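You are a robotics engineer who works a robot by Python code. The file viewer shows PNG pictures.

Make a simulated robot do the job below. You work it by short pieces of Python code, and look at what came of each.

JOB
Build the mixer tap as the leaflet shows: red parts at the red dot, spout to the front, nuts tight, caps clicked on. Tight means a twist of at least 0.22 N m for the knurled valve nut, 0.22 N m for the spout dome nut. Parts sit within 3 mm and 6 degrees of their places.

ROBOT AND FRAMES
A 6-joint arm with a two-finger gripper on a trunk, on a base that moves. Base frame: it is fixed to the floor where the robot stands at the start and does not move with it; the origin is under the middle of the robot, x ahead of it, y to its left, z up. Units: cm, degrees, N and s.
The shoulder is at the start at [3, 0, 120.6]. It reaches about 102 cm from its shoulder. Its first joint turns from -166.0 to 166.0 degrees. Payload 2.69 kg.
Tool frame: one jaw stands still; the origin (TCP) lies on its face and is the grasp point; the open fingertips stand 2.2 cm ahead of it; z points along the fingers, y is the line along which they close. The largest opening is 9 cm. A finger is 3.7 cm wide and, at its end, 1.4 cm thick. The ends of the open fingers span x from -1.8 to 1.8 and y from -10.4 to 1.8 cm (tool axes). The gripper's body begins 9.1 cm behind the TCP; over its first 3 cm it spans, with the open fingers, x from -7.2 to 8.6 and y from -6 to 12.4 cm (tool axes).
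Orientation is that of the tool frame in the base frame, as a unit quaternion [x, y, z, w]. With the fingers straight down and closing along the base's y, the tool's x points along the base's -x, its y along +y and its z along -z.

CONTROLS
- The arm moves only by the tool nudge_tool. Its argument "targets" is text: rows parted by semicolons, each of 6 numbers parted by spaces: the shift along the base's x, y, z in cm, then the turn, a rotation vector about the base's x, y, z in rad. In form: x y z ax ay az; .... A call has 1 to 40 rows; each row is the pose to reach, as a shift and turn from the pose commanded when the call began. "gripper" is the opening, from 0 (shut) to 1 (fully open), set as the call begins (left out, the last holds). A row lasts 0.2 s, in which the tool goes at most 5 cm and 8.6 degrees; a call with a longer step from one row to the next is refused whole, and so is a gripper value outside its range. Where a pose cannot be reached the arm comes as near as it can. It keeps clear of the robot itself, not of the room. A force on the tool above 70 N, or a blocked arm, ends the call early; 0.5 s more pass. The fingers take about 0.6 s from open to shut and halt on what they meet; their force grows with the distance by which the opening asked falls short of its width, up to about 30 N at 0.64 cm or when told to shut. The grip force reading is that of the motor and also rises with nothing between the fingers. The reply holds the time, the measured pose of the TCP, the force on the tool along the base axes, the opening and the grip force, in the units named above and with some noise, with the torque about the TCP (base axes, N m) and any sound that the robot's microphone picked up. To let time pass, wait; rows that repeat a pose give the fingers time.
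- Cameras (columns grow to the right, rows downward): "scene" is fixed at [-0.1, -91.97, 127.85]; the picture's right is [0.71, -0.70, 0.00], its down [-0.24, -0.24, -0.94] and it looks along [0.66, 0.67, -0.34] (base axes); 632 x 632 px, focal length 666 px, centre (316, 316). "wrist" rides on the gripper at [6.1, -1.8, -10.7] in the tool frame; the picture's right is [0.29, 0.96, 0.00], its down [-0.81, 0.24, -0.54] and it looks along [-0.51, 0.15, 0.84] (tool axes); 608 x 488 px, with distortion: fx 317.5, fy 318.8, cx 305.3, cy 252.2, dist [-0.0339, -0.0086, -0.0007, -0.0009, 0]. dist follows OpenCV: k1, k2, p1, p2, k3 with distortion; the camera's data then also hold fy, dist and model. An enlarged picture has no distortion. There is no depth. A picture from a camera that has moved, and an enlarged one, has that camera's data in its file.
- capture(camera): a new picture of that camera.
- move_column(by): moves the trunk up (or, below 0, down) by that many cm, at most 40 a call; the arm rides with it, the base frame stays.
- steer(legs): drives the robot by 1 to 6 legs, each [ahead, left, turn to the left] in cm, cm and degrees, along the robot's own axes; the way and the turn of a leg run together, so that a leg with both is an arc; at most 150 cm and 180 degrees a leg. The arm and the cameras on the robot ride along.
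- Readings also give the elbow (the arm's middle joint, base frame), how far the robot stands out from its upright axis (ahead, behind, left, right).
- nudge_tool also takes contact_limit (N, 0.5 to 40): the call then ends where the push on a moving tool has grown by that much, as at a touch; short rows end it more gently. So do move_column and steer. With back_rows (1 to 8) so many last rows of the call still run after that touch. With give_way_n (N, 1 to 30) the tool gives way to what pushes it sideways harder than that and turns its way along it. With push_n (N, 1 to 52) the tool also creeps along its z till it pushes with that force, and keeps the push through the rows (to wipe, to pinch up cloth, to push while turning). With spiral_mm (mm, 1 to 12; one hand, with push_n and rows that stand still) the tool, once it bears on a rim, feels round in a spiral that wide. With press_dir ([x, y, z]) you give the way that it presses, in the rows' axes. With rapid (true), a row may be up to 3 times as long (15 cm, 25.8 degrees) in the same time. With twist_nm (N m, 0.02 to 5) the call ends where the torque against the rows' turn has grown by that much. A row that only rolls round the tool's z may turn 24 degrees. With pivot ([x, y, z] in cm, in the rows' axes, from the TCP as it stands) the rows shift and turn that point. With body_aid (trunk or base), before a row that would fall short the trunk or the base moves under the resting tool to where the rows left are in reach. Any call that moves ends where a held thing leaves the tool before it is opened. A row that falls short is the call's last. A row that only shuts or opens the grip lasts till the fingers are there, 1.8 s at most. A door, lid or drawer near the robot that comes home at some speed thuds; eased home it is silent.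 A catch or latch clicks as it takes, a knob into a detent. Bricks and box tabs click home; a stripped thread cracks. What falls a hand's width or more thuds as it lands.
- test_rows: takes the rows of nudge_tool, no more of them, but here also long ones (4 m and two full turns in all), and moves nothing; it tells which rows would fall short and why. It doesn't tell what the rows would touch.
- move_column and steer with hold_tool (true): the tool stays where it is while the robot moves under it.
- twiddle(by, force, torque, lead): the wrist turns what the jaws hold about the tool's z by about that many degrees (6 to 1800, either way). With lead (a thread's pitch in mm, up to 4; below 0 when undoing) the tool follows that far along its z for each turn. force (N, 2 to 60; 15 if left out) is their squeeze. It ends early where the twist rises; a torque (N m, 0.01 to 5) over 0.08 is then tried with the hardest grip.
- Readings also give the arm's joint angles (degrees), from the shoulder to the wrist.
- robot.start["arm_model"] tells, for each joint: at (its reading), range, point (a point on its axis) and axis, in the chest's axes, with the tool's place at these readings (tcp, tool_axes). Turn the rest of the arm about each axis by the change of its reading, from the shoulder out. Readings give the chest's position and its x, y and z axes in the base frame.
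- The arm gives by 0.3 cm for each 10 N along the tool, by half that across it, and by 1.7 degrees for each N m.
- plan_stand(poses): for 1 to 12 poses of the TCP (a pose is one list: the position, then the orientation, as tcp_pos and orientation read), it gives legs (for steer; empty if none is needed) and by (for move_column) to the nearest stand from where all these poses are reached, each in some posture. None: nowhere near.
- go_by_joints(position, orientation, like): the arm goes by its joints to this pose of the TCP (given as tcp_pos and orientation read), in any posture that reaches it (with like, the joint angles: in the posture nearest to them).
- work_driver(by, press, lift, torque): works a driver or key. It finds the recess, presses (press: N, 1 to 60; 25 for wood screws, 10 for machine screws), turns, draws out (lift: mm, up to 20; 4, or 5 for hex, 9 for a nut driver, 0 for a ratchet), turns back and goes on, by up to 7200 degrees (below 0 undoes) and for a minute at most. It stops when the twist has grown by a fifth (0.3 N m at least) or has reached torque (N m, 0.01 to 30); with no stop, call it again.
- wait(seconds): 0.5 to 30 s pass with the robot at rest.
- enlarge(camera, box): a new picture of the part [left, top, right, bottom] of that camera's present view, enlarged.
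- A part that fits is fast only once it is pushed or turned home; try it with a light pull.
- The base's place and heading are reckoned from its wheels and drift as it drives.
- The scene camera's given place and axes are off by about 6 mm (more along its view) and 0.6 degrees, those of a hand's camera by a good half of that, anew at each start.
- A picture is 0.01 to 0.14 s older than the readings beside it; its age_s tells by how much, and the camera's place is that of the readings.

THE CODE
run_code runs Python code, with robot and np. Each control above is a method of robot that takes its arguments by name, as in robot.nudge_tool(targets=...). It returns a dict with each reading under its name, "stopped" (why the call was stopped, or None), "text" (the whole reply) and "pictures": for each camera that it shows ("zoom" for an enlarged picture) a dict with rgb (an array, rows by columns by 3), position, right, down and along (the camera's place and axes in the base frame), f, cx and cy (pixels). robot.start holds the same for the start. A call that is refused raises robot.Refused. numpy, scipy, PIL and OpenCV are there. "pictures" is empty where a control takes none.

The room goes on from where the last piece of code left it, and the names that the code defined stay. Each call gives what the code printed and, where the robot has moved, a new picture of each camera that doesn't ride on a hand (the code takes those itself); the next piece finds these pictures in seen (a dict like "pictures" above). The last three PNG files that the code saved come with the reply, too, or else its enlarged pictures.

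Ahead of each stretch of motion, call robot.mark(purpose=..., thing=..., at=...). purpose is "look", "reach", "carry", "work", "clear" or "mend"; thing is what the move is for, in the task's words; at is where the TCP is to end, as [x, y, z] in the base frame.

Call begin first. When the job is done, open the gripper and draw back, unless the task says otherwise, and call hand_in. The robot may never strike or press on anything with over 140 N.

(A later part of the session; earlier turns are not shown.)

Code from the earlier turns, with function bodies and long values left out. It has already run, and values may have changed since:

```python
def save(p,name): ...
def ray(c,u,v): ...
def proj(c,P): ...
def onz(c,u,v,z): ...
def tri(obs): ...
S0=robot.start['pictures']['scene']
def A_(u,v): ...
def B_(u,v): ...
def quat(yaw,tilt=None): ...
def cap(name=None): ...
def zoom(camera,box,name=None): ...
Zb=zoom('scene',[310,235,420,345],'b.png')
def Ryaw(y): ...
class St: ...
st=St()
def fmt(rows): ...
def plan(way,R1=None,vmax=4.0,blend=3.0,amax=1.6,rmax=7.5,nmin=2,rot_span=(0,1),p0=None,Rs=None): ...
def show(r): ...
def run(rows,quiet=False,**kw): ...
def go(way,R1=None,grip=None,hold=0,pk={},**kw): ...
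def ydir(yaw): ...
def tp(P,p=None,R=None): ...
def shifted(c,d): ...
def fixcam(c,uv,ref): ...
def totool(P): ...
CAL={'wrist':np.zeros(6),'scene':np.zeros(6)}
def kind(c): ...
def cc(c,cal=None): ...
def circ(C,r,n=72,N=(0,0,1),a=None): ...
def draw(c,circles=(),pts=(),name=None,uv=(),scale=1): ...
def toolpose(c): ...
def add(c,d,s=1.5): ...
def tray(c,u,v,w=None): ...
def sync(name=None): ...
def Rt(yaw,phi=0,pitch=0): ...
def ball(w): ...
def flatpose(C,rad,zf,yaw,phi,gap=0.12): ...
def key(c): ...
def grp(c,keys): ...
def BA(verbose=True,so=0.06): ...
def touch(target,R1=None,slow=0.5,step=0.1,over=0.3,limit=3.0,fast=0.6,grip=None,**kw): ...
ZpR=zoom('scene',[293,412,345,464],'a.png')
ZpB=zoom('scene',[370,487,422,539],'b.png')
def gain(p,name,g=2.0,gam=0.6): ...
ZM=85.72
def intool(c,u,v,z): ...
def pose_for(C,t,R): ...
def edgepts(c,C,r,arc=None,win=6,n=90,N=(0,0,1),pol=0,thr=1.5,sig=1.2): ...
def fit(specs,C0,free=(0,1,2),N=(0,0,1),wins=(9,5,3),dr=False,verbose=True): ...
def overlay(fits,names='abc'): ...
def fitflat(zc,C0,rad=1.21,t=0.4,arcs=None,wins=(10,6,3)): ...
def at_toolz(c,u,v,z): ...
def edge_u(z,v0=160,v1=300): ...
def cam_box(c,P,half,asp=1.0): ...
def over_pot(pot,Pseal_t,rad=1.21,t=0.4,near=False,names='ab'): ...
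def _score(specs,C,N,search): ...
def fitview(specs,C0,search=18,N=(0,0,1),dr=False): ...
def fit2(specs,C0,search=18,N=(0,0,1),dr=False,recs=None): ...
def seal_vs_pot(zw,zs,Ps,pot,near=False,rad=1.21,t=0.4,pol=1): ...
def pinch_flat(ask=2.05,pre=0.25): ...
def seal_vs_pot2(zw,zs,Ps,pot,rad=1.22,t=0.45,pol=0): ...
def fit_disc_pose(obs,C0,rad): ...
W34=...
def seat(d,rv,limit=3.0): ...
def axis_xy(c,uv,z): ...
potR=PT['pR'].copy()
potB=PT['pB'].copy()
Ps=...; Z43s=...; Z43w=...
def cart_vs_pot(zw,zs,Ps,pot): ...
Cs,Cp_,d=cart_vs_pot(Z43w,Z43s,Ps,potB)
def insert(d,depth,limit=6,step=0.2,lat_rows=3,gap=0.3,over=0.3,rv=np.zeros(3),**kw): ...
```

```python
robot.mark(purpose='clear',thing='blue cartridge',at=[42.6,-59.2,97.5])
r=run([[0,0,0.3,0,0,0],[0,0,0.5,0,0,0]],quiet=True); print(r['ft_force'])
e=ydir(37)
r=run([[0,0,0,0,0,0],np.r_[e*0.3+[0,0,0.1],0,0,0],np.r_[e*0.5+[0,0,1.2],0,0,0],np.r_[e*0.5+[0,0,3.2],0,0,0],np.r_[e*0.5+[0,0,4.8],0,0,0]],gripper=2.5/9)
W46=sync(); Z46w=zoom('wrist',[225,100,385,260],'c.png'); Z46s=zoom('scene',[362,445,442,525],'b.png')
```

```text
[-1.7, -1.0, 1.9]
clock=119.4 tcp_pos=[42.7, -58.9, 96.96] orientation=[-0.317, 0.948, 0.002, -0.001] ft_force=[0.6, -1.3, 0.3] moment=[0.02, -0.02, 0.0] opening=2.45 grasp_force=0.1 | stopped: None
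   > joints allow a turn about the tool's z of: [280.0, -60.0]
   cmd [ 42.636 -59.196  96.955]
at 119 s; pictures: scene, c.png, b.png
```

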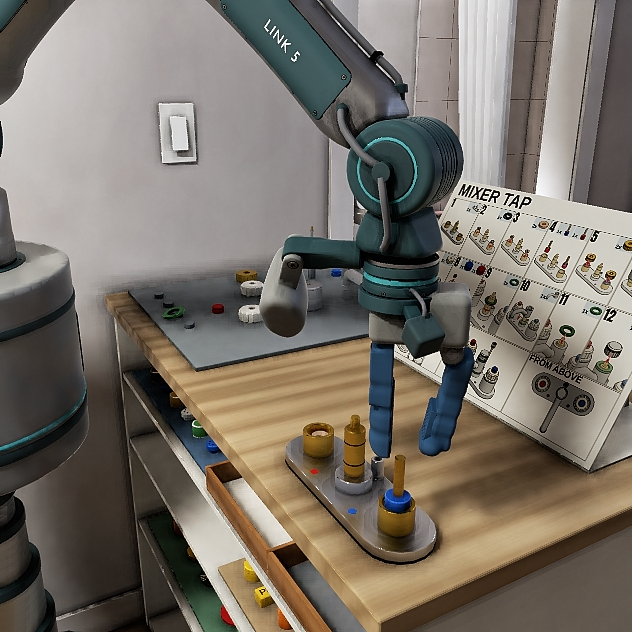

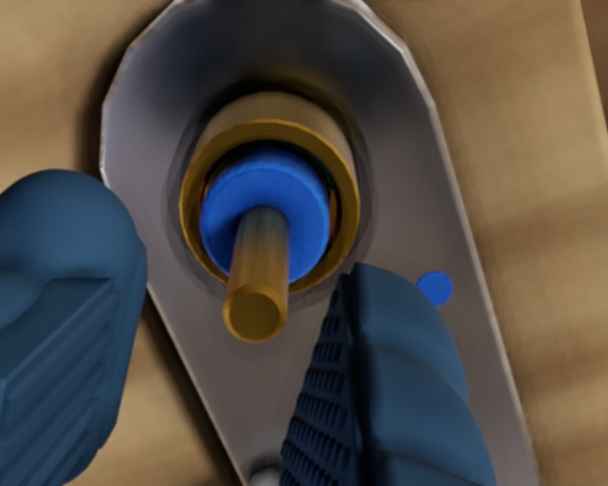

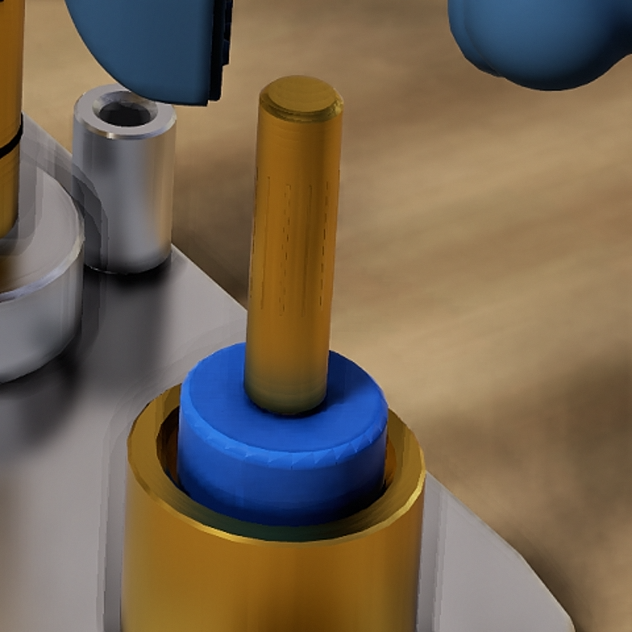

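```python
recs=[]
stemB=fit2([(Z46s,-0.08,0.5,[(170,10)]),(Z46w,-0.08,0.5,[(0,180)])],potB+[0,0,5.0],recs=recs)
bodyB=fit2([(Z46s,-0.04,1.23,[(180,250),(300,0)]),(Z46w,-0.04,1.23,[(330,60),(130,200)])],potB+[0,0,0.85],recs=recs); print(stemB-potB,bodyB-potB)
RC0=onz(cc(Zb),321,161,ZM+6.13)
Cr,uv,rec,med=fitview([(W34,2.0,1.23,[(20,160)])],np.r_[RC0[:2],ZM],search=12); RC=onz(cc(W34),*proj(cc(W34),Cr+[0,0,2]),ZM+2); print(RC0,RC,med)
RC=np.r_[RC[:2],ZM]
R=Rt(58); p=pose_for(RC+[0,0,5.4],[0,-1.2,2.2],R)
robot.mark(purpose='reach',thing='red cartridge',at=[float(p[0]),float(p[1]),90.3])
r=go([[53,-59,99],[68,-28,99.5],[p[0]-0.5,p[1]-0.3,99],p],R,pk=dict(vmax=4.4,amax=1.0,blend=[7,10,3.5],rot_span=(0.1,0.75)))
W47=sync('c.png'); print(st.p,p)
Z47w=zoom('wrist',[190,130,390,290])
Cb,uv,rec1,med=fitview([(Z47w,2.0,1.24,[(130,50)])],RC,dr=True); cb=onz(cc(Z47w),*proj(cc(Z47w),Cb+[0,0,2.0]),ZM+2.0); print(rec1[4],med)
Ct,uv,rec2,med=fitview([(Z47w,6.05,0.5,[(0,180)])],np.r_[cb[:2],ZM],dr=True); ct=onz(cc(Z47w),*proj(cc(Z47w),Ct+[0,0,6.05]),ZM+6.05); print(cb,ct,rec2[4],med)
overlay([rec1,rec2])
```

```text
fit2 [ 43.203 -59.946  93.854] miss 0.142 [([301.3, 93.9], 1.22, 0.0), ([254.9, 312.8], 0.58, 0.0)]
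fit2 [ 43.301 -59.83   89.524] miss 0.109 [([283.8, 398.9], 0.48, 0.0), ([264.7, 229.3], 0.81, 0.0)]
[ 0.022 -0.163  5.056] [ 0.12  -0.047  0.726]
[97.355 -8.333 91.85 ] [97.387 -8.268 87.72 ] 0.26048318309697294
clock=125.2 tcp_pos=[96.33, -7.6, 93.29] orientation=[-0.487, 0.873, 0.0, 0.002] ft_force=[0.0, -0.3, -0.1] moment=[-0.01, -0.02, 0.0] opening=2.45 grasp_force=0.0 | stopped: None
   > joints allow a turn about the tool's z of: [240.0, -100.0]
   cmd [96.37  -7.632 93.32 ]
[96.24  -7.777 93.3  ] [96.37  -7.632 93.32 ]
-0.001959404325839614 0.6199829187891317
[97.439 -8.391 87.72 ] [97.467 -8.349 91.77 ] -0.015591130953765148 0.2737078481053704
at 125 s; pictures: scene, c.png, a.png
```

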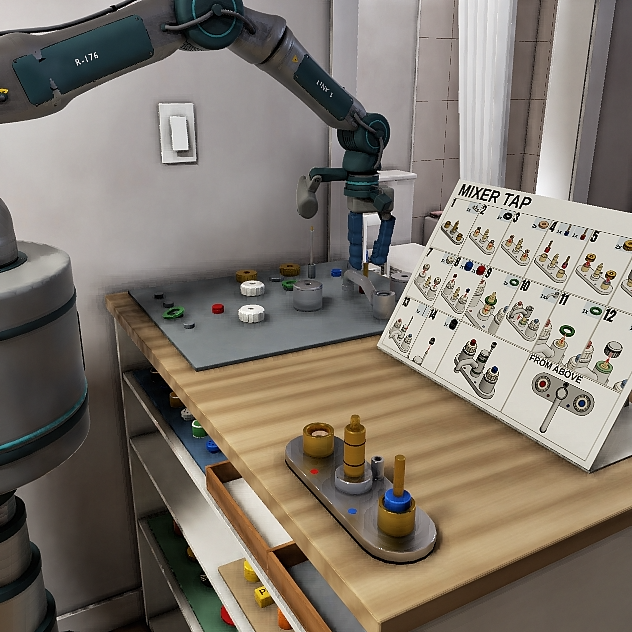

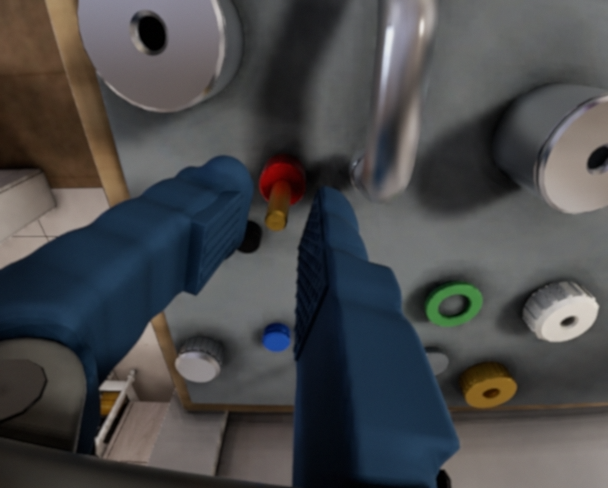

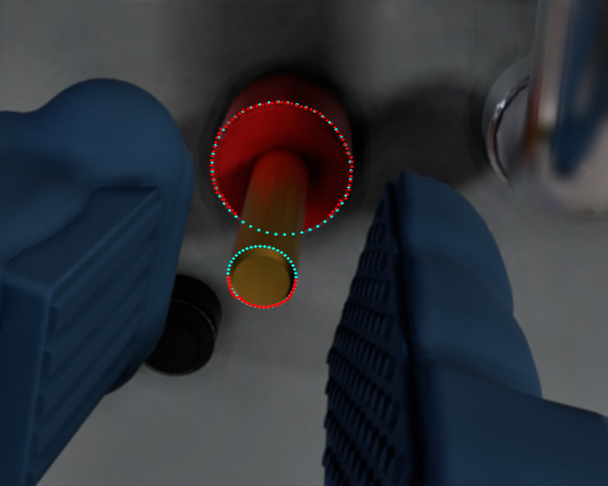

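```python
Z47n=zoom('wrist',[300,0,520,220],'a.png'); Z47d=zoom('wrist',[160,300,320,410],'b.png'); Z47s=zoom('wrist',[60,0,260,130],'c.png')
for h in (2.5,3,3.5,4):
    N_=onz(cc(Zb),218,306,ZM+h); print(h,N_,proj(cc(Z47n),N_),proj(cc(Z47w),N_),st.R.inv().apply(N_-st.p))
```

```text
2.5 [91.026 -9.398 88.22 ] [277.541 311.399] [646.863  21.583] [4.142 3.598 5.053]
3 [ 89.857 -10.461  88.72 ] [334.201 251.282] [728.706 -65.253] [5.658 4.032 4.545]
3.5 [ 88.688 -11.524  89.22 ] [400.95 180.46] [ 825.123 -167.552] [7.174 4.466 4.037]
4 [ 87.52  -12.586  89.72 ] [480.747  95.795] [ 940.385 -289.848] [8.69 4.9  3.53]
at 125 s; pictures: a.png, b.png, c.png
```

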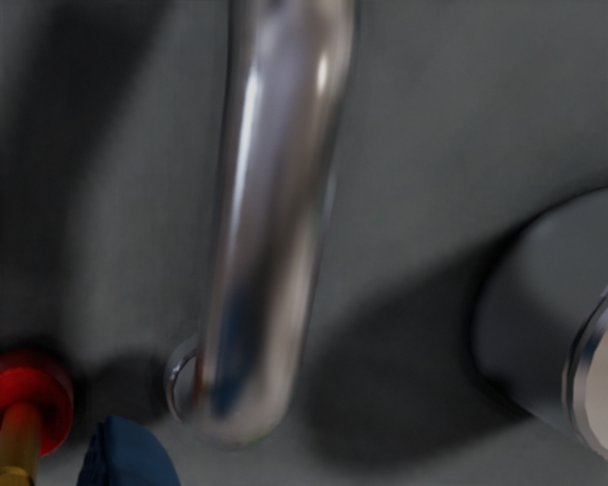

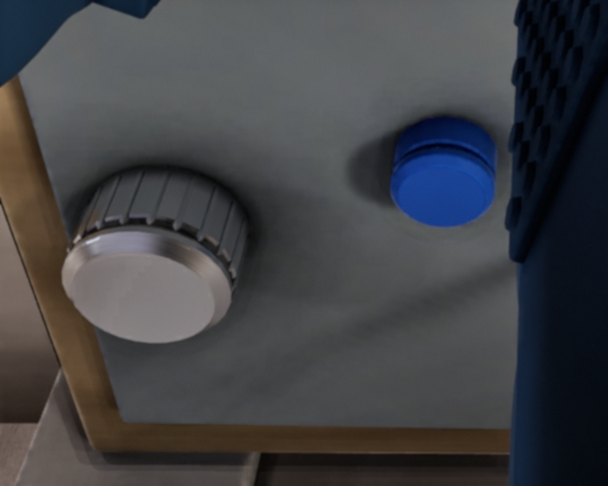

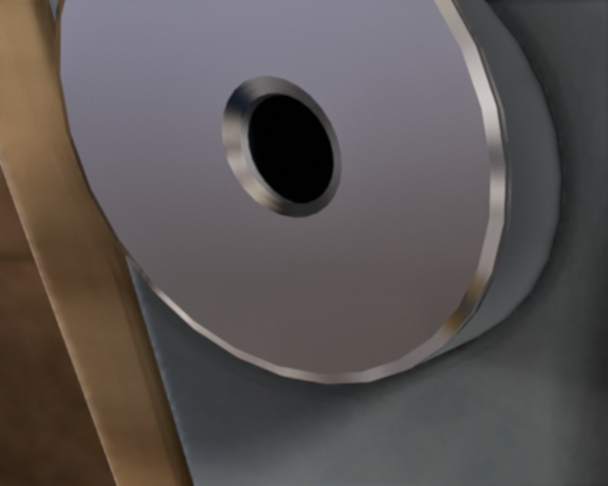

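```python
add(Z47d,{'dome':(147,292),'bcap':(442,194)},2); add(Z47s,{'sh2':(282,146)},3); add(Z47n,{'noz':(212,381)},4); add(Zb,{'noz':(218,306)},2)
add(W47,{'g2':(454,305),'h2':(568,321),'n1':(491,393)},0.8)
C=np.r_[(cb[:2]+ct[:2])/2,ZM]
p=pose_for(C+[0,0,2.45],[0,-0.6,2.2],R); print(p-st.p)
r=go([p+[0,0,2.3],p],R,pk=dict(vmax=1.2,amax=0.5,blend=0.5),contact_limit=5)
W48=sync(); Z48w=zoom('wrist',[215,150,375,330],'c.png')
Ct,uv,rec2,med=fitview([(Z48w,0,0.49,[(0,180)])],np.r_[C[:2],ZM+6.05]); t=intool(Z48w,*uv,ZM+6.05); print(t,med)
if r['stopped'] is None and -0.78<t[1]<-0.45:
    r=run([[0,0,0,0,0,0]]*3,gripper=0.3/9)
    cart_t=np.array([t[0],-0.5,4.55])
    if r['grasp_force']>15 and r['opening']>0.7:
        R=Rt(45); p=pose_for(potR+[0,0,1.5],cart_t,R)
        robot.mark(purpose='carry',thing='red cartridge',at=[float(p[0]),float(p[1]),92.2])
        r=go([st.p+[0,0,9],[70,-24,98.5],p+[1.5,1.5,1.2],p],R,pk=dict(vmax=4.2,amax=0.9,blend=[2,8,2],rot_span=(0.2,0.9)))
        W49=sync(); Ps=st.p+st.R.apply(cart_t)
        Z49w=zoom('wrist',[225,110,375,260]); Z49s=zoom('scene',cam_box(S0,(Ps+potR)/2+[0,0,0.7],36))
        Cs,Cp_,d=cart_vs_pot(Z49w,Z49s,Ps,potR)
```

```text
[ 0.705 -0.275 -2.93 ]
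clock=127.1 tcp_pos=[96.89, -7.53, 90.59] orientation=[-0.482, 0.876, 0.0, -0.003] ft_force=[0.4, -0.8, -0.7] moment=[-0.03, 0.02, -0.01] opening=2.45 grasp_force=0.0 | stopped: None
   > joints allow a turn about the tool's z of: [230.0, -100.0]
   cmd [96.944 -8.052 90.37 ]
[ 0.187 -0.62  -1.219] 0.6929619965892918
clock=128.3 tcp_pos=[97.02, -7.69, 90.49] orientation=[-0.482, 0.876, 0.003, -0.002] ft_force=[0.5, -0.6, 0.9] moment=[0.03, -0.01, -0.02] opening=0.84 grasp_force=27.2 | stopped: None
   > mean force: [0.2, 0.12, 0.03]
   > joints allow a turn about the tool's z of: [230.0, -100.0]
   cmd [96.978 -7.66  90.552]
clock=133.1 tcp_pos=[47.21, -44.44, 94.81] orientation=[-0.385, 0.923, 0.002, -0.001] ft_force=[0.1, 0.3, -0.6] moment=[-0.01, -0.01, 0.01] opening=0.84 grasp_force=27.0 | stopped: None
   > joints allow a turn about the tool's z of: [280.0, -60.0]
   cmd [ 47.319 -44.331  94.877]
fit2 [ 47.403 -45.071  90.12 ] miss 0.126 [([323.4, 328.7], 0.27, 0.0), ([301.5, 271.6], 0.45, 0.0)]
fit2 [ 47.524 -44.834  88.848] miss 0.008 [([311.6, 404.6], 0.72, 0.0), ([299.2, 256.6], 1.73, 0.0)]
pot-part [ 0.121  0.236 -1.272]
at 133 s; pictures: scene, c.png, a.png, b.png
```

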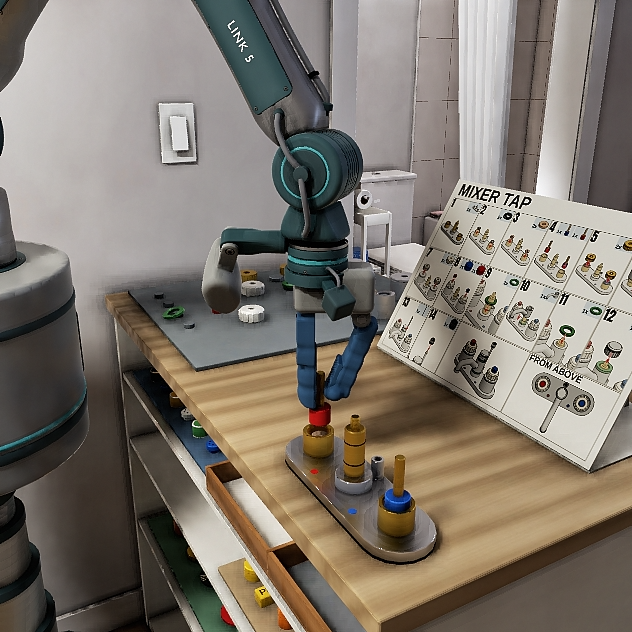

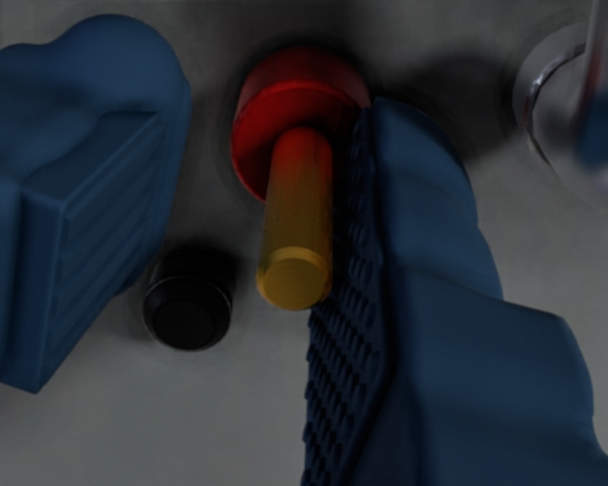

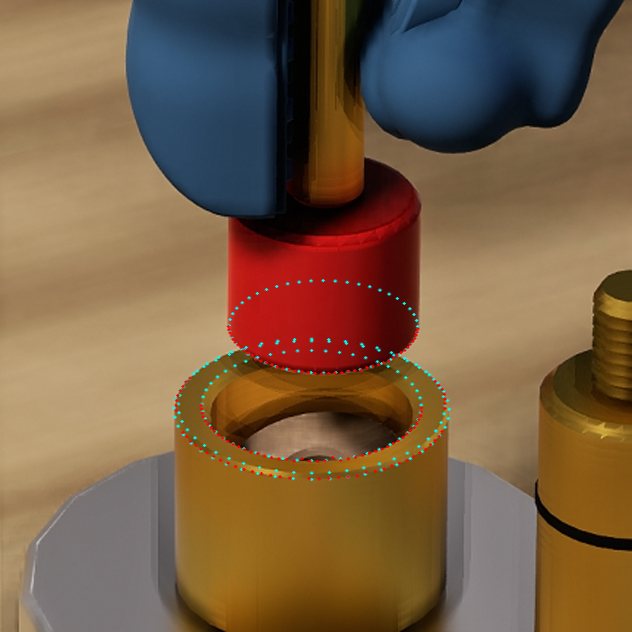

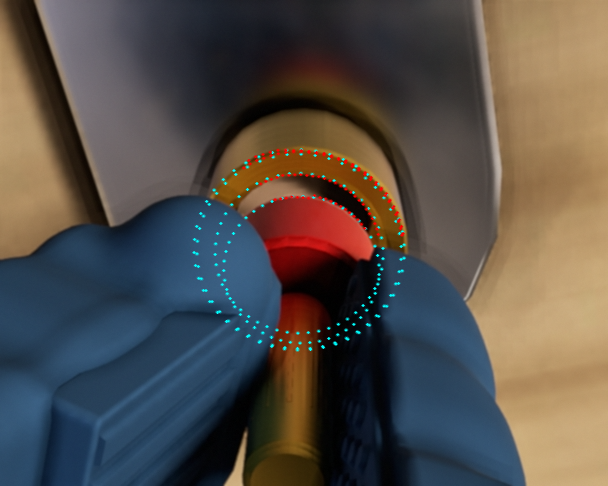

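```python
robot.mark(purpose='work',thing='red cartridge',at=[float(st.p[0]+d[0]),float(st.p[1]+d[1]),92.3])
dz0=d[2]; zr=st.last['tcp_pos'][2]
r=insert(d+0.04*ydir(45),1.15,limit=8)
W50=sync(); Z50s=zoom('scene',[286,390,351,455],'a.png')
if zr-r['tcp_pos'][2]+dz0>0.4:
    r=run([[0,0,-z,0,0,0] for z in (0.2,0.4,0.6,0.6)]); print('past the mouth',zr-r['tcp_pos'][2]+dz0)
    Z51s=zoom('scene',[286,390,351,455],'b.png')
```

```text
clock=135.4 tcp_pos=[47.15, -44.17, 93.47] orientation=[-0.385, 0.923, 0.0, -0.002] ft_force=[1.2, -2.2, 1.1] moment=[-0.05, -0.06, 0.0] opening=0.84 grasp_force=27.3 | stopped: stopped in row 9: the force on the tool changed by as much as was asked; the commanded pose now lies on the row's line, as far along as the tool got
   > joints allow a turn about the tool's z of: [280.0, -60.0]
   > stopped in row 9: the force on the tool changed by as much as was asked; the commanded pose now lies on the row's line, as far along as the tool got
   cmd [ 47.15 -44.17  93.47]
   went down 1.34 past the mouth 0.07
at 135 s; pictures: scene, a.png
```

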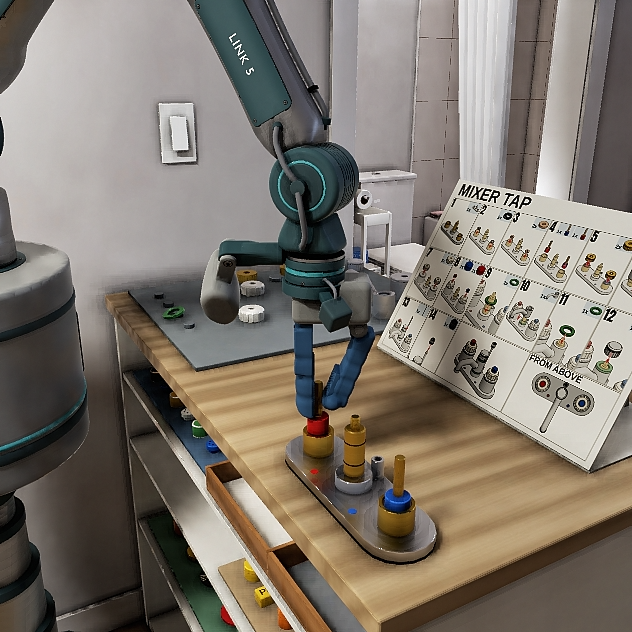

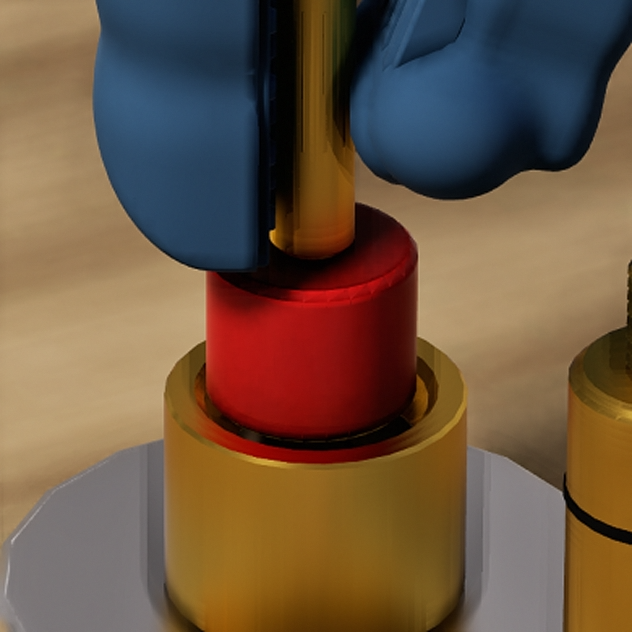

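```python
s=np.array([0.0,-0.14])
rows=[np.r_[s*0.6,0.05,0,0,0],np.r_[s,0.0,0,0,0]]+[np.r_[s,-z,0,0,0] for z in np.arange(0.15,1.5,0.15)]
r=run(rows,contact_limit=9); print('past the mouth',zr-r['tcp_pos'][2]+dz0)
W50=sync(); Z50s=zoom('scene',[286,390,351,455],'a.png')
if zr-r['tcp_pos'][2]+dz0>0.4:
    r=run([[0,0,-z,0,0,0] for z in (0.2,0.4,0.6,0.6)]); print('past the mouth',zr-r['tcp_pos'][2]+dz0)
    Z51s=zoom('scene',[286,390,351,455],'b.png')
```

```text
clock=138.5 tcp_pos=[47.29, -44.22, 92.44] orientation=[-0.386, 0.923, 0.001, 0.001] ft_force=[-0.1, 0.3, 2.5] moment=[-0.05, 0.01, 0.02] opening=0.84 grasp_force=26.6 | stopped: stopped in row 12: the force on the tool changed by as much as was asked; the commanded pose now lies on the row's line, as far along as the tool got
   > joints allow a turn about the tool's z of: [280.0, -60.0]
   > stopped in row 12: the force on the tool changed by as much as was asked; the commanded pose now lies on the row's line, as far along as the tool got
   cmd [ 47.29 -44.22  92.44]
past the mouth 1.0980376755265695
clock=139.3 tcp_pos=[47.29, -44.2, 92.42] orientation=[-0.385, 0.923, -0.001, 0.001] ft_force=[0.7, 1.0, 16.0] moment=[-0.06, 0.01, 0.0] opening=0.84 grasp_force=27.1 | stopped: None
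   > joints allow a turn about the tool's z of: [280.0, -60.0]
   cmd [ 47.325 -44.45   91.786]
past the mouth 1.1180376755265655
at 139 s; pictures: scene, a.png, b.png
```

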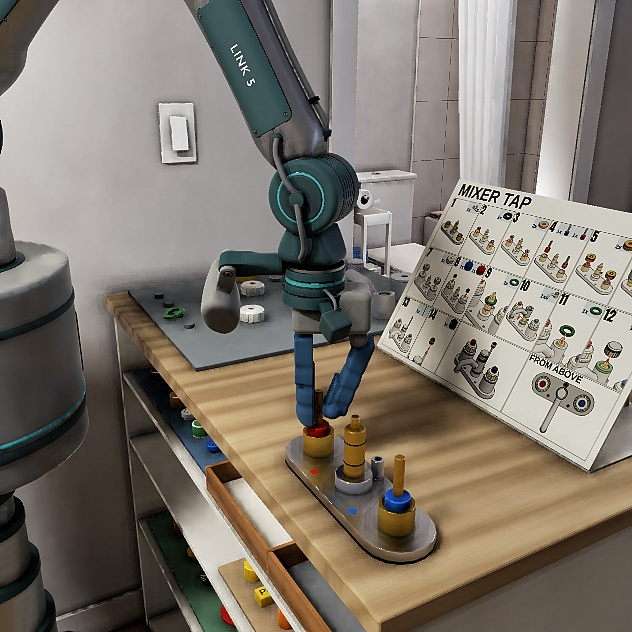

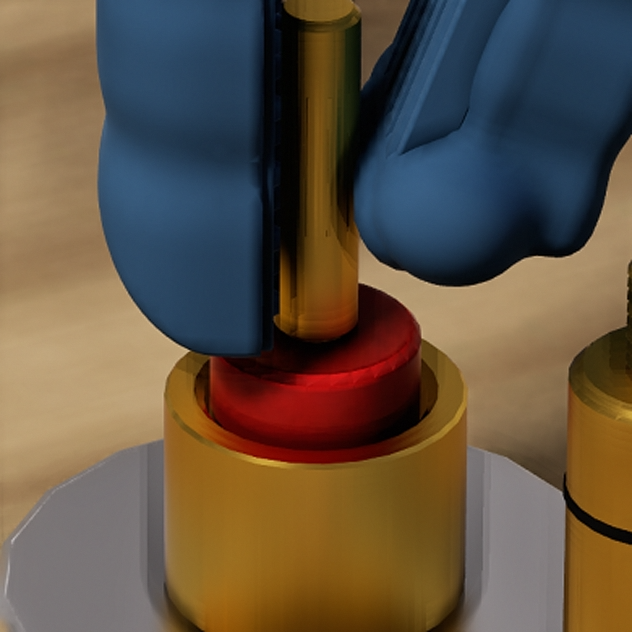

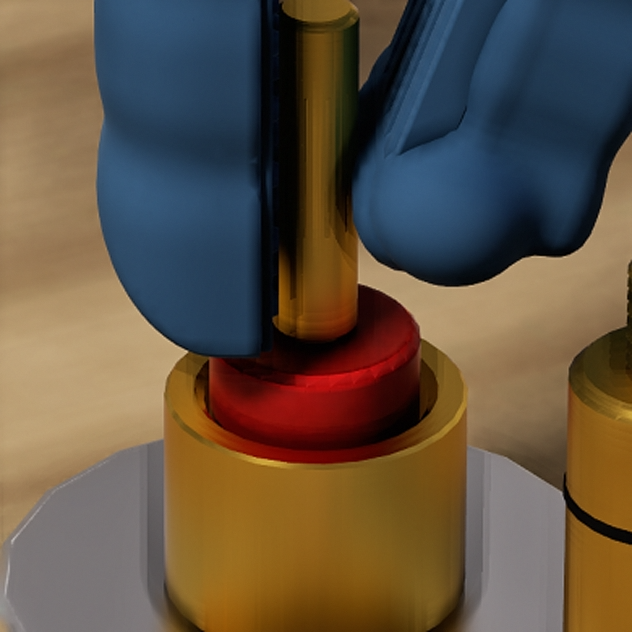

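```python
def z_on_axis(c,uv,xy):
    o,d=ray(cc(c),*uv); t=((np.array(xy[:2])-o[:2])@d[:2])/(d[:2]@d[:2]); P=o+t*d; return P
recs=[]
for z,pot,arc in ((Z51s,potR,[(300,100)]),(Z46s,potB,[(300,250)])):
    _,uvp,r1,m1=fitview([(z,0,1.745,[(150,215),(325,30)]),(z,-0.06,1.8,[(20,160)])],pot)
    _,uvb,r2,m2=fitview([(z,0,1.17,arc),(z,-0.08,1.245,[(0,100)])],pot+[0,0,0.8])
    a=z_on_axis(z,uvp,pot); b=z_on_axis(z,uvb,pot); print(b-a,m1,m2); recs+=[r1,r2]
overlay(recs)
```

```text
[ 0.001 -0.001  0.73 ] 0.8163729648078125 0.768891891327594
[ 0.061 -0.082  0.74 ] 0.693203802332902 0.9489339341011084
at 139 s; pictures: a.png, b.png
```

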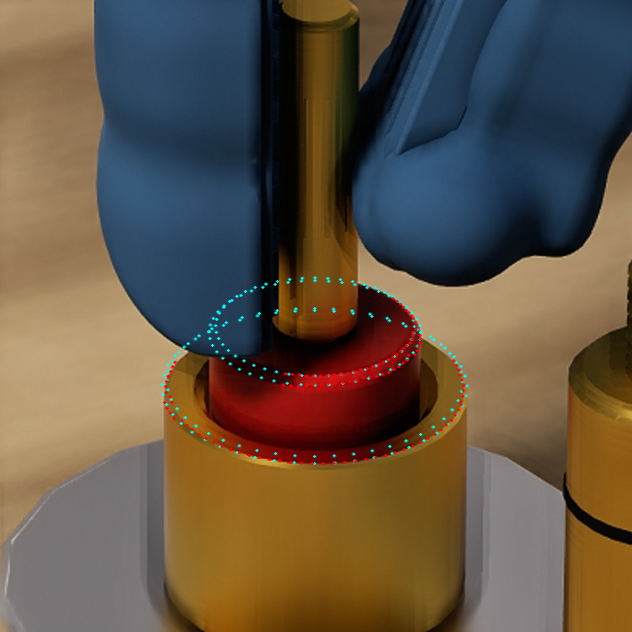

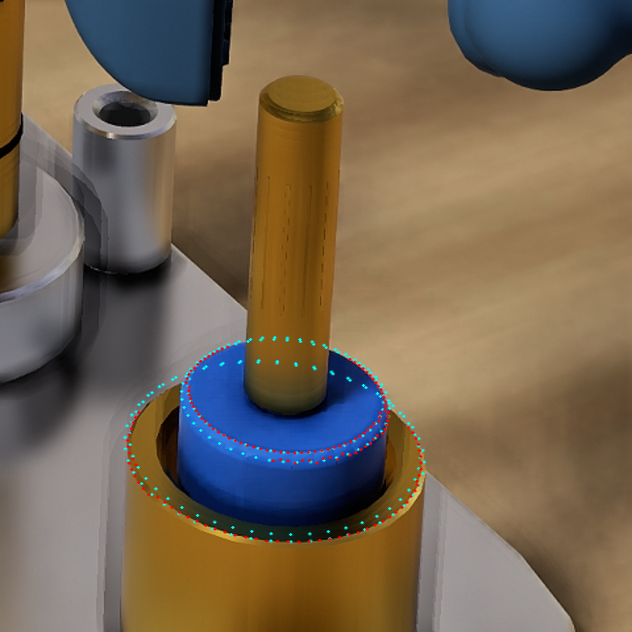

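```python
robot.mark(purpose='clear',thing='red cartridge',at=[47.0,-44.1,97.5])
r=run([[0,0,0.3,0,0,0],[0,0,0.55,0,0,0]],quiet=True); print(r['ft_force'])
e=ydir(45)
r=run([[0,0,0,0,0,0],np.r_[e*0.3+[0,0,0.1],0,0,0],np.r_[e*0.5+[0,0,1.2],0,0,0],np.r_[e*0.5+[0,0,3.2],0,0,0],np.r_[e*0.5+[0,0,4.8],0,0,0]],gripper=2.5/9)
W52=sync(); Z52w=zoom('wrist',[225,100,385,260]); Z52s=zoom('scene',[283,380,353,450]); Z52p=zoom('wrist',[100,0,340,130])
recs=[]
stemR=fit2([(Z52s,-0.08,0.5,[(170,10)]),(Z52w,-0.08,0.5,[(0,180)])],potR+[0,0,5.0],recs=recs)
rimR=fit2([(Z52s,0,1.745,[(150,215),(325,30)]),(Z52s,-0.06,1.8,[(20,160)]),(Z52w,0,1.745,[(130,10)])],potR,recs=recs); print(stemR-rimR); overlay(recs)
PT=BA(verbose=False,so=0.09); print(CAL,{n:PT[n] for n in ('pR','pB','dome','bcap','n1','n2','g2','noz','sh2')})
N1=np.r_[PT['n1'][:2],ZM]
R=Rt(90); p=pose_for(N1+[0,0,2.6],[0,-2.6,2.2],R)
robot.mark(purpose='reach',thing='first knurled valve nut',at=[float(p[0]),float(p[1]),88.1])
r=go([[50,-38,99],p+[0,-1.5,5.5],p],R,grip=5.4,pk=dict(vmax=4.4,amax=1.0,blend=[4,4.5],rot_span=(0.05,0.7)))
W53=sync('c.png'); print(st.p,p)
```

```text
[0.3, 1.5, 4.2]
clock=142.2 tcp_pos=[46.93, -43.91, 97.04] orientation=[-0.385, 0.923, 0.003, 0.002] ft_force=[-0.2, 0.0, 0.2] moment=[0.05, -0.01, -0.02] opening=2.52 grasp_force=0.1 | stopped: None
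   > joints allow a turn about the tool's z of: [280.0, -60.0]
   cmd [ 46.972 -44.096  97.136]
fit2 [ 47.574 -44.879  93.832] miss 0.011 [([327.3, 97.1], 0.74, 0.0), ([247.0, 297.7], 0.83, 0.0)]
fit2 [ 47.506 -44.848  88.95 ] miss 0.043 [([318.8, 444.2], 0.88, 0.0), ([262.2, 199.6], 0.88, 0.0)]
[ 0.068 -0.032  4.882]
{'wrist': array([-0.027, -0.026, -0.019, -0.   , -0.004,  0.006]), 'scene': array([ 0.148,  0.664, -0.24 ,  0.001,  0.002, -0.003])} {'pR': array([ 47.561, -44.799,  88.827]), 'pB': array([ 43.202, -59.765,  88.796]), 'dome': array([108.844,   4.666,  87.583]), 'bcap': array([101.93 ,   3.997,  87.003]), 'n1': array([85.447, 14.664, 87.539]), 'n2': array([95.438, 11.917, 87.553]), 'g2': array([88.341,  3.709, 86.911]), 'noz': array([92.64 , -7.937, 87.557]), 'sh2': array([ 99.895, -16.153,  90.27 ])}
clock=147.3 tcp_pos=[82.77, 14.73, 90.49] orientation=[-0.703, 0.711, -0.003, 0.001] ft_force=[0.4, 0.1, 0.0] moment=[0.01, -0.01, 0.0] opening=5.44 grasp_force=0.0 | stopped: None
   > joints allow a turn about the tool's z of: [250.0, -90.0]
   cmd [82.847 14.664 90.52 ]
[82.828 14.652 90.559] [82.847 14.664 90.52 ]
at 147 s; pictures: scene, a.png, b.png, c.png
```

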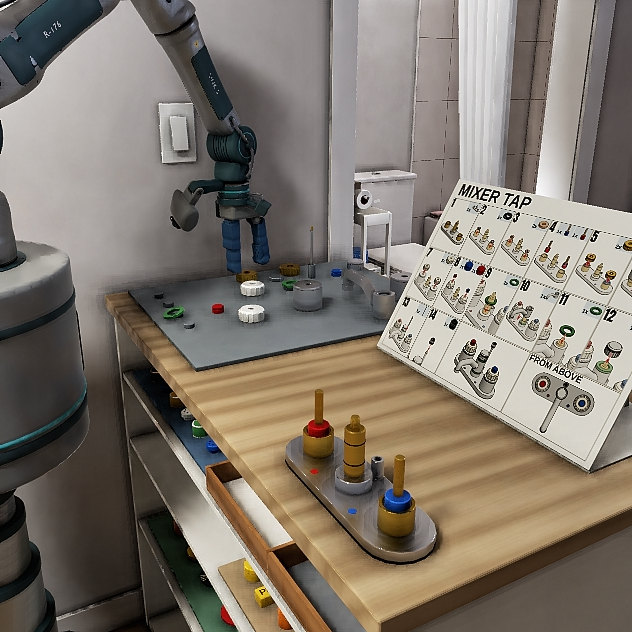

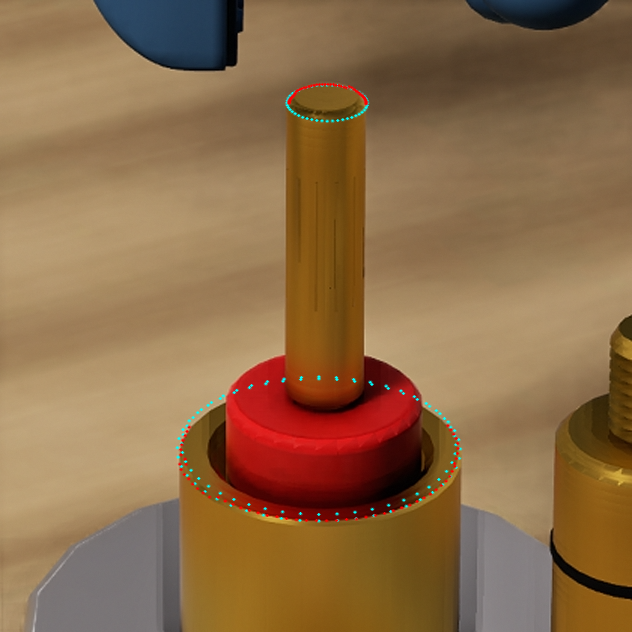

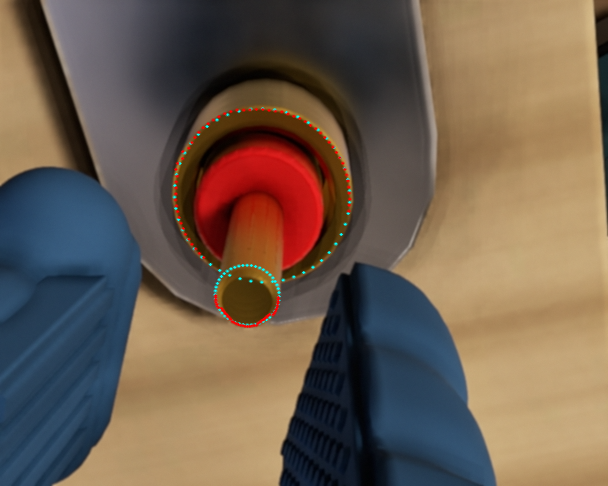

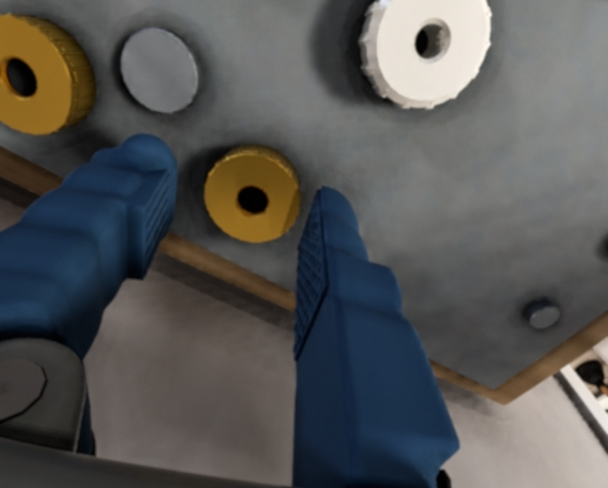

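```python
Z53w=zoom('wrist',[170,130,330,258],'b.png'); Z53n=zoom('wrist',[0,0,210,168],'c.png')
Cn,uv,rec1,med=fitview([(Z53w,0,2.17,[(330,210)])],np.r_[N1[:2],ZM+1.8],dr=True); cn=onz(cc(Z53w),*uv,ZM+1.8); print(cn,rec1[4],med)
Ch,uv,rec2,med=fitview([(Z53w,0,0.65,[(180,360)])],cn-[0,0,0.08],dr=True,search=5); print(onz(cc(Z53w),*uv,ZM+1.72),rec2[4],med)
overlay([rec1,rec2])
```

```text
[85.42  14.901 87.52 ] 0.023179555055854215 0.4462924103215366
[85.412 14.893 87.44 ] 0.0672414278448652 0.26437143264251495
at 147 s; pictures: b.png, c.png, a.png
```

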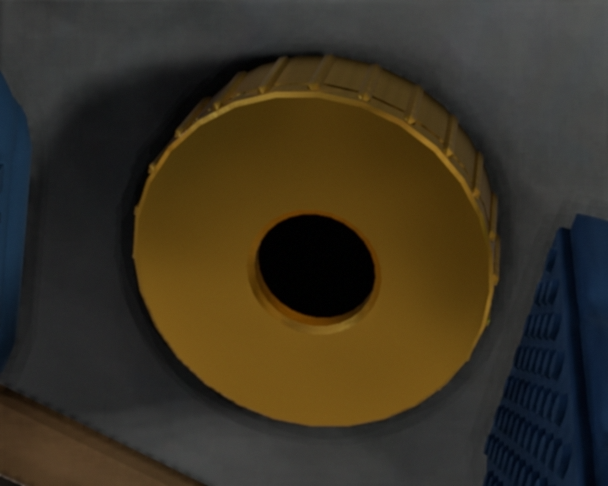

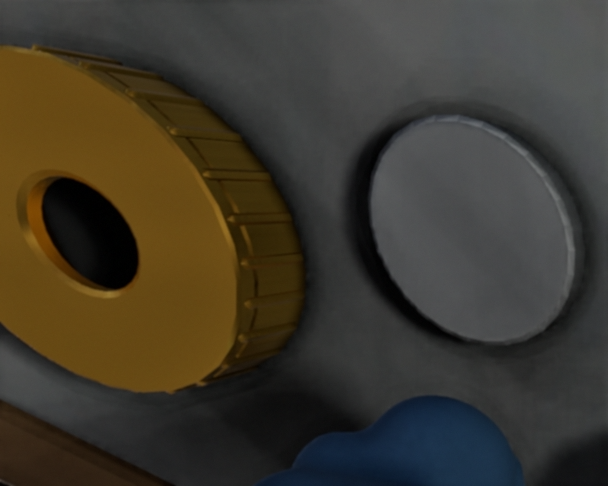

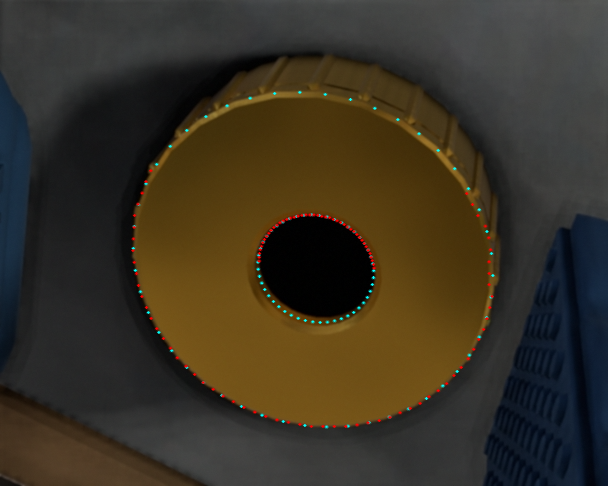

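```python
add(Z53w,{'n1':tuple(proj(cc(Z53w),cn))},2); add(Z53n,{'n2':(78,234),'gl':(470,232)},3); add(W53,{'h2':(433,38.5)},0.7)
p=pose_for(np.r_[cn[:2],ZM+0.25],[0,-2.36,2.2],R); print(p-st.p)
r=go([p+[0,0,1.6],p],R,pk=dict(vmax=1.0,amax=0.5,blend=0.5),contact_limit=5)
W54=sync()
if r['stopped'] is None:
    r=run([[0,0,0,0,0,0]]*3,gripper=3.8/9)
    W54=cap(); Z54w=zoom('wrist',[170,150,340,290])
    Cn,uv,rec1,med=fitview([(Z54w,0,2.19,[(30,150),(220,320)]),(Z54w,-0.08,0.717,[(180,360)])],cn); nut_top=intool(Z54w,*uv,ZM+1.8); print(nut_top,med); overlay([rec1],'c')
    nut_t=nut_top+[0,0,1.8]
    if r['grasp_force']>15 and r['opening']>4.0:
        R=Rt(45); p=pose_for(stemR+[0,0,1.2],nut_t,R)
        robot.mark(purpose='carry',thing='first knurled valve nut',at=[float(p[0]),float(p[1]),90.8])
        r=go([st.p+[0,-0.3,8],p+[2,3,0.8],p],R,pk=dict(vmax=4.2,amax=0.9,blend=[4,3],rot_span=(0.3,0.9)))
        W55=sync(); Ps=st.p+st.R.apply(nut_t)
        Z55w=zoom('wrist',[170,90,380,290]); Z55s=zoom('scene',cam_box(S0,stemR+[0,0,0.7],40))
        for z,n in ((Z55w,'a.png'),(Z55s,'b.png')): draw(z,[(Ps,2.2),(Ps+[0,0,1.8],2.2),(potR,1.745),(stemR,0.5)],name=n)
```

```text
[ 0.233  0.249 -2.389]
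clock=148.9 tcp_pos=[83.16, 14.96, 88.21] orientation=[-0.706, 0.708, 0.002, 0.0] ft_force=[0.5, 0.0, 0.5] moment=[-0.03, 0.0, -0.03] opening=5.44 grasp_force=0.0 | stopped: None
   > joints allow a turn about the tool's z of: [250.0, -90.0]
   cmd [83.06  14.901 88.17 ]
clock=150.1 tcp_pos=[83.15, 15.05, 88.23] orientation=[-0.707, 0.708, 0.002, 0.002] ft_force=[-1.6, 0.3, 2.3] moment=[0.0, 0.0, -0.03] opening=4.36 grasp_force=26.7 | stopped: None
   > mean force: [-0.09, -0.02, 0.63]
   > joints allow a turn about the tool's z of: [250.0, -90.0]
   cmd [83.211 14.911 87.949]
[ 0.096 -2.241  0.596] 0.5534202580246623
clock=155.8 tcp_pos=[45.86, -43.27, 97.59] orientation=[-0.386, 0.922, -0.001, 0.002] ft_force=[-0.3, 0.0, -1.2] moment=[0.03, 0.02, 0.01] opening=4.36 grasp_force=26.8 | stopped: None
   > joints allow a turn about the tool's z of: [280.0, -60.0]
   cmd [ 46.057 -43.227  97.428]
at 156 s; pictures: scene, c.png, a.png, b.png
```

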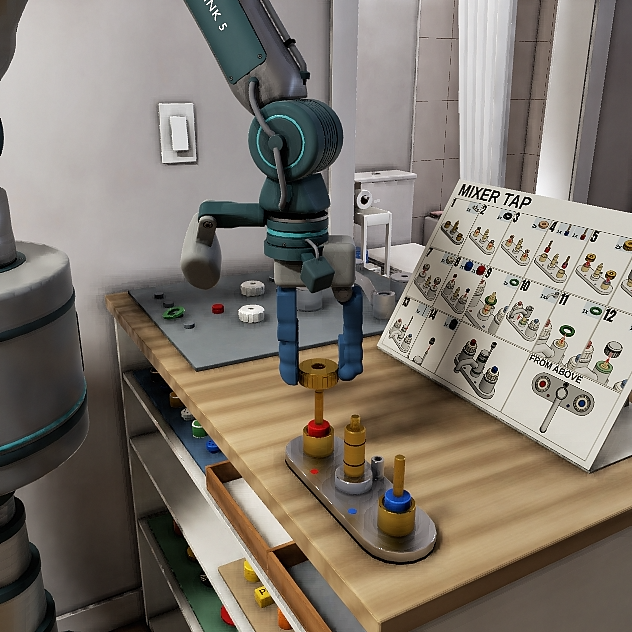

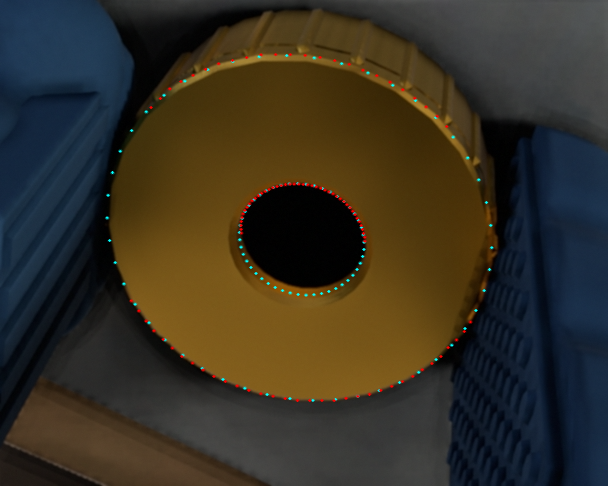

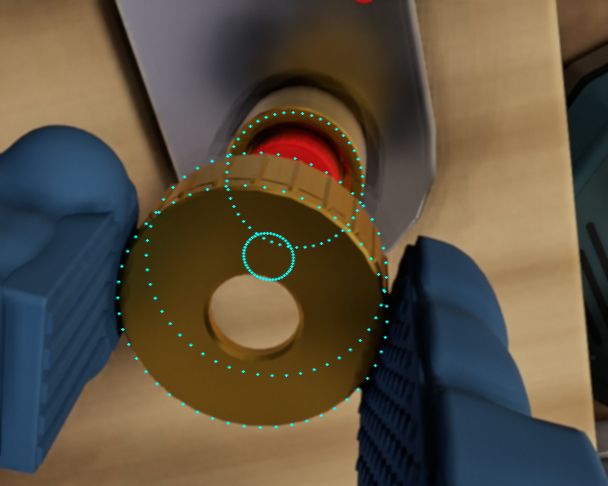

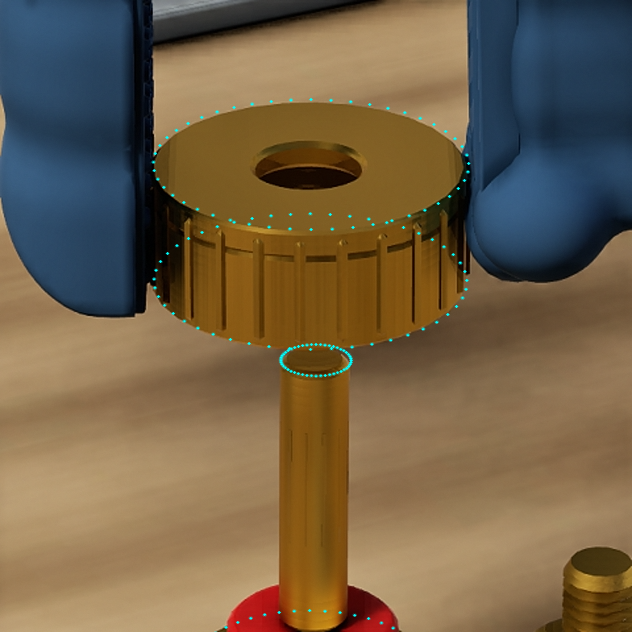

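```python
def scene_uv(pot,zc):
    _,uv,rec,m=fitview([(zc,0,1.745,[(190,350)]),(zc,0,1.435,[(10,170)]),(zc,-0.11,1.31,[(200,340)])],pot); return uv
uvR=scene_uv(potR,ZpR); uvB=scene_uv(potB,ZpB); print(uvR,uvB)
def pot_now(zw,pot,zs0,uv0,specs,recs):
    _,uv,rec,m=fitview([(zw,)+s for s in specs],pot); recs.append(rec)
    P,e=tri([(cc(zw),*uv),(cc(zs0),*uv0)]); print('pot',P,'miss',round(2*e[0],3),m); return P
def nut_now(zw,zs,top,recs):
    return fit2([(zs,0,2.17,[(200,340)]),(zs,0,0.82,[(20,160)]),(zs,-1.76,2.2,[(30,150)]),(zw,0,2.19,[(30,150),(220,320)]),(zw,-0.08,0.717,[(180,360)])],top,recs=recs)
recs=[]
Cn=nut_now(Z55w,Z55s,Ps+[0,0,1.8],recs)
Cp_=pot_now(Z55w,potR,ZpR,uvR,[(0,1.745,[(210,350)]),(0,1.435,[(220,340)]),(-2.55,1.79,[(235,325)])],recs); overlay(recs)
d=Cp_-(Cn-[0,0,1.8]); print(d)
nut_top_t=st.R.inv().apply(Cn-st.p); print(nut_top_t)
```

```text
[310.06 218.12] [326.982 186.344]
fit2 [ 47.296 -45.016  96.998] miss 0.031 [([308.9, 165.1], 0.32, 0.0), ([253.8, 316.6], 0.5, 0.0)]
pot [ 47.48  -44.909  88.905] miss 0.043 0.23086161202474081
[ 0.184  0.107 -6.293]
[ 0.1   -2.229  0.627]
at 156 s; pictures: a.png, b.png
```

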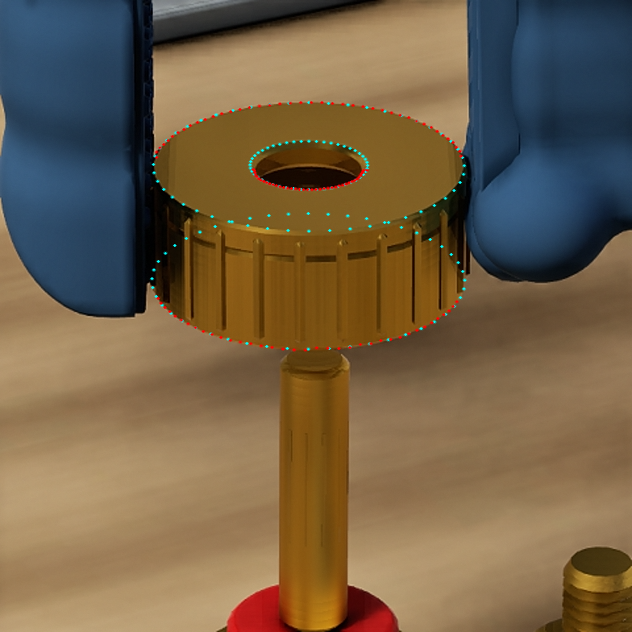

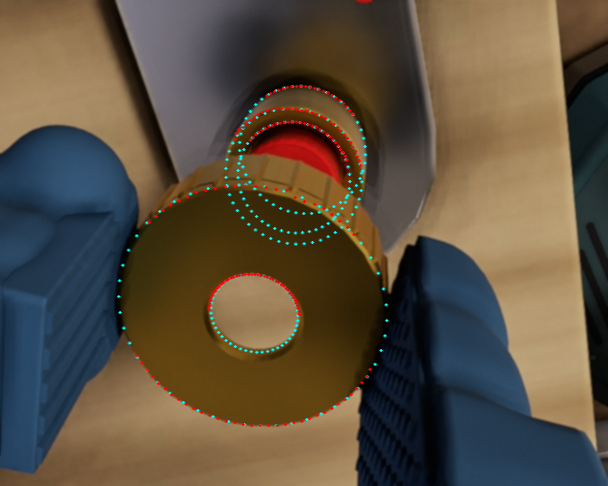

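```python
rv=(Rt(45)*st.R.inv()).as_rotvec(); print(np.degrees(rv))
zs=np.r_[0.4,0.8,1.3,1.8,2.2,2.5,2.8,3.1,3.6,4.1,4.6,5.1,5.6,-d[2]-0.4]
r=run([np.r_[(d[:2]+[0.03,0])*min(1,(i+1)/3),-z,rv*min(1,(i+1)/3)] for i,z in enumerate(zs)],contact_limit=4)
W56=sync(); top=st.p+st.R.apply(nut_top_t)
Z56w=zoom('wrist',[170,100,360,290]); Z56s=zoom('scene',cam_box(S0,potR+[0,0,0.8],38))
recs=[]
Cn=nut_now(Z56w,Z56s,top,recs)
Cp_=pot_now(Z56w,potR,ZpR,uvR,[(-2.55,1.79,[(235,325)])],recs); overlay(recs)
d=Cp_-(Cn-[0,0,1.8]); print(d)
```

```text
[-0.043  0.153 -0.57 ]
clock=159.2 tcp_pos=[46.11, -43.02, 91.66] orientation=[-0.379, 0.925, 0.001, 0.0] ft_force=[-0.1, -0.4, -0.9] moment=[0.05, 0.03, 0.01] opening=4.36 grasp_force=26.4 | stopped: None
   > joints allow a turn about the tool's z of: [280.0, -60.0]
   cmd [ 45.986 -43.278  91.729]
fit2 [ 47.555 -44.903  91.167] miss 0.024 [([321.1, 218.3], 0.23, 0.0), ([276.5, 308.2], 0.67, 0.0)]
pot [ 47.493 -44.908  88.9  ] miss 0.06 0.048497175576781716
[-0.062 -0.005 -0.468]
at 159 s; pictures: scene, a.png, b.png
```

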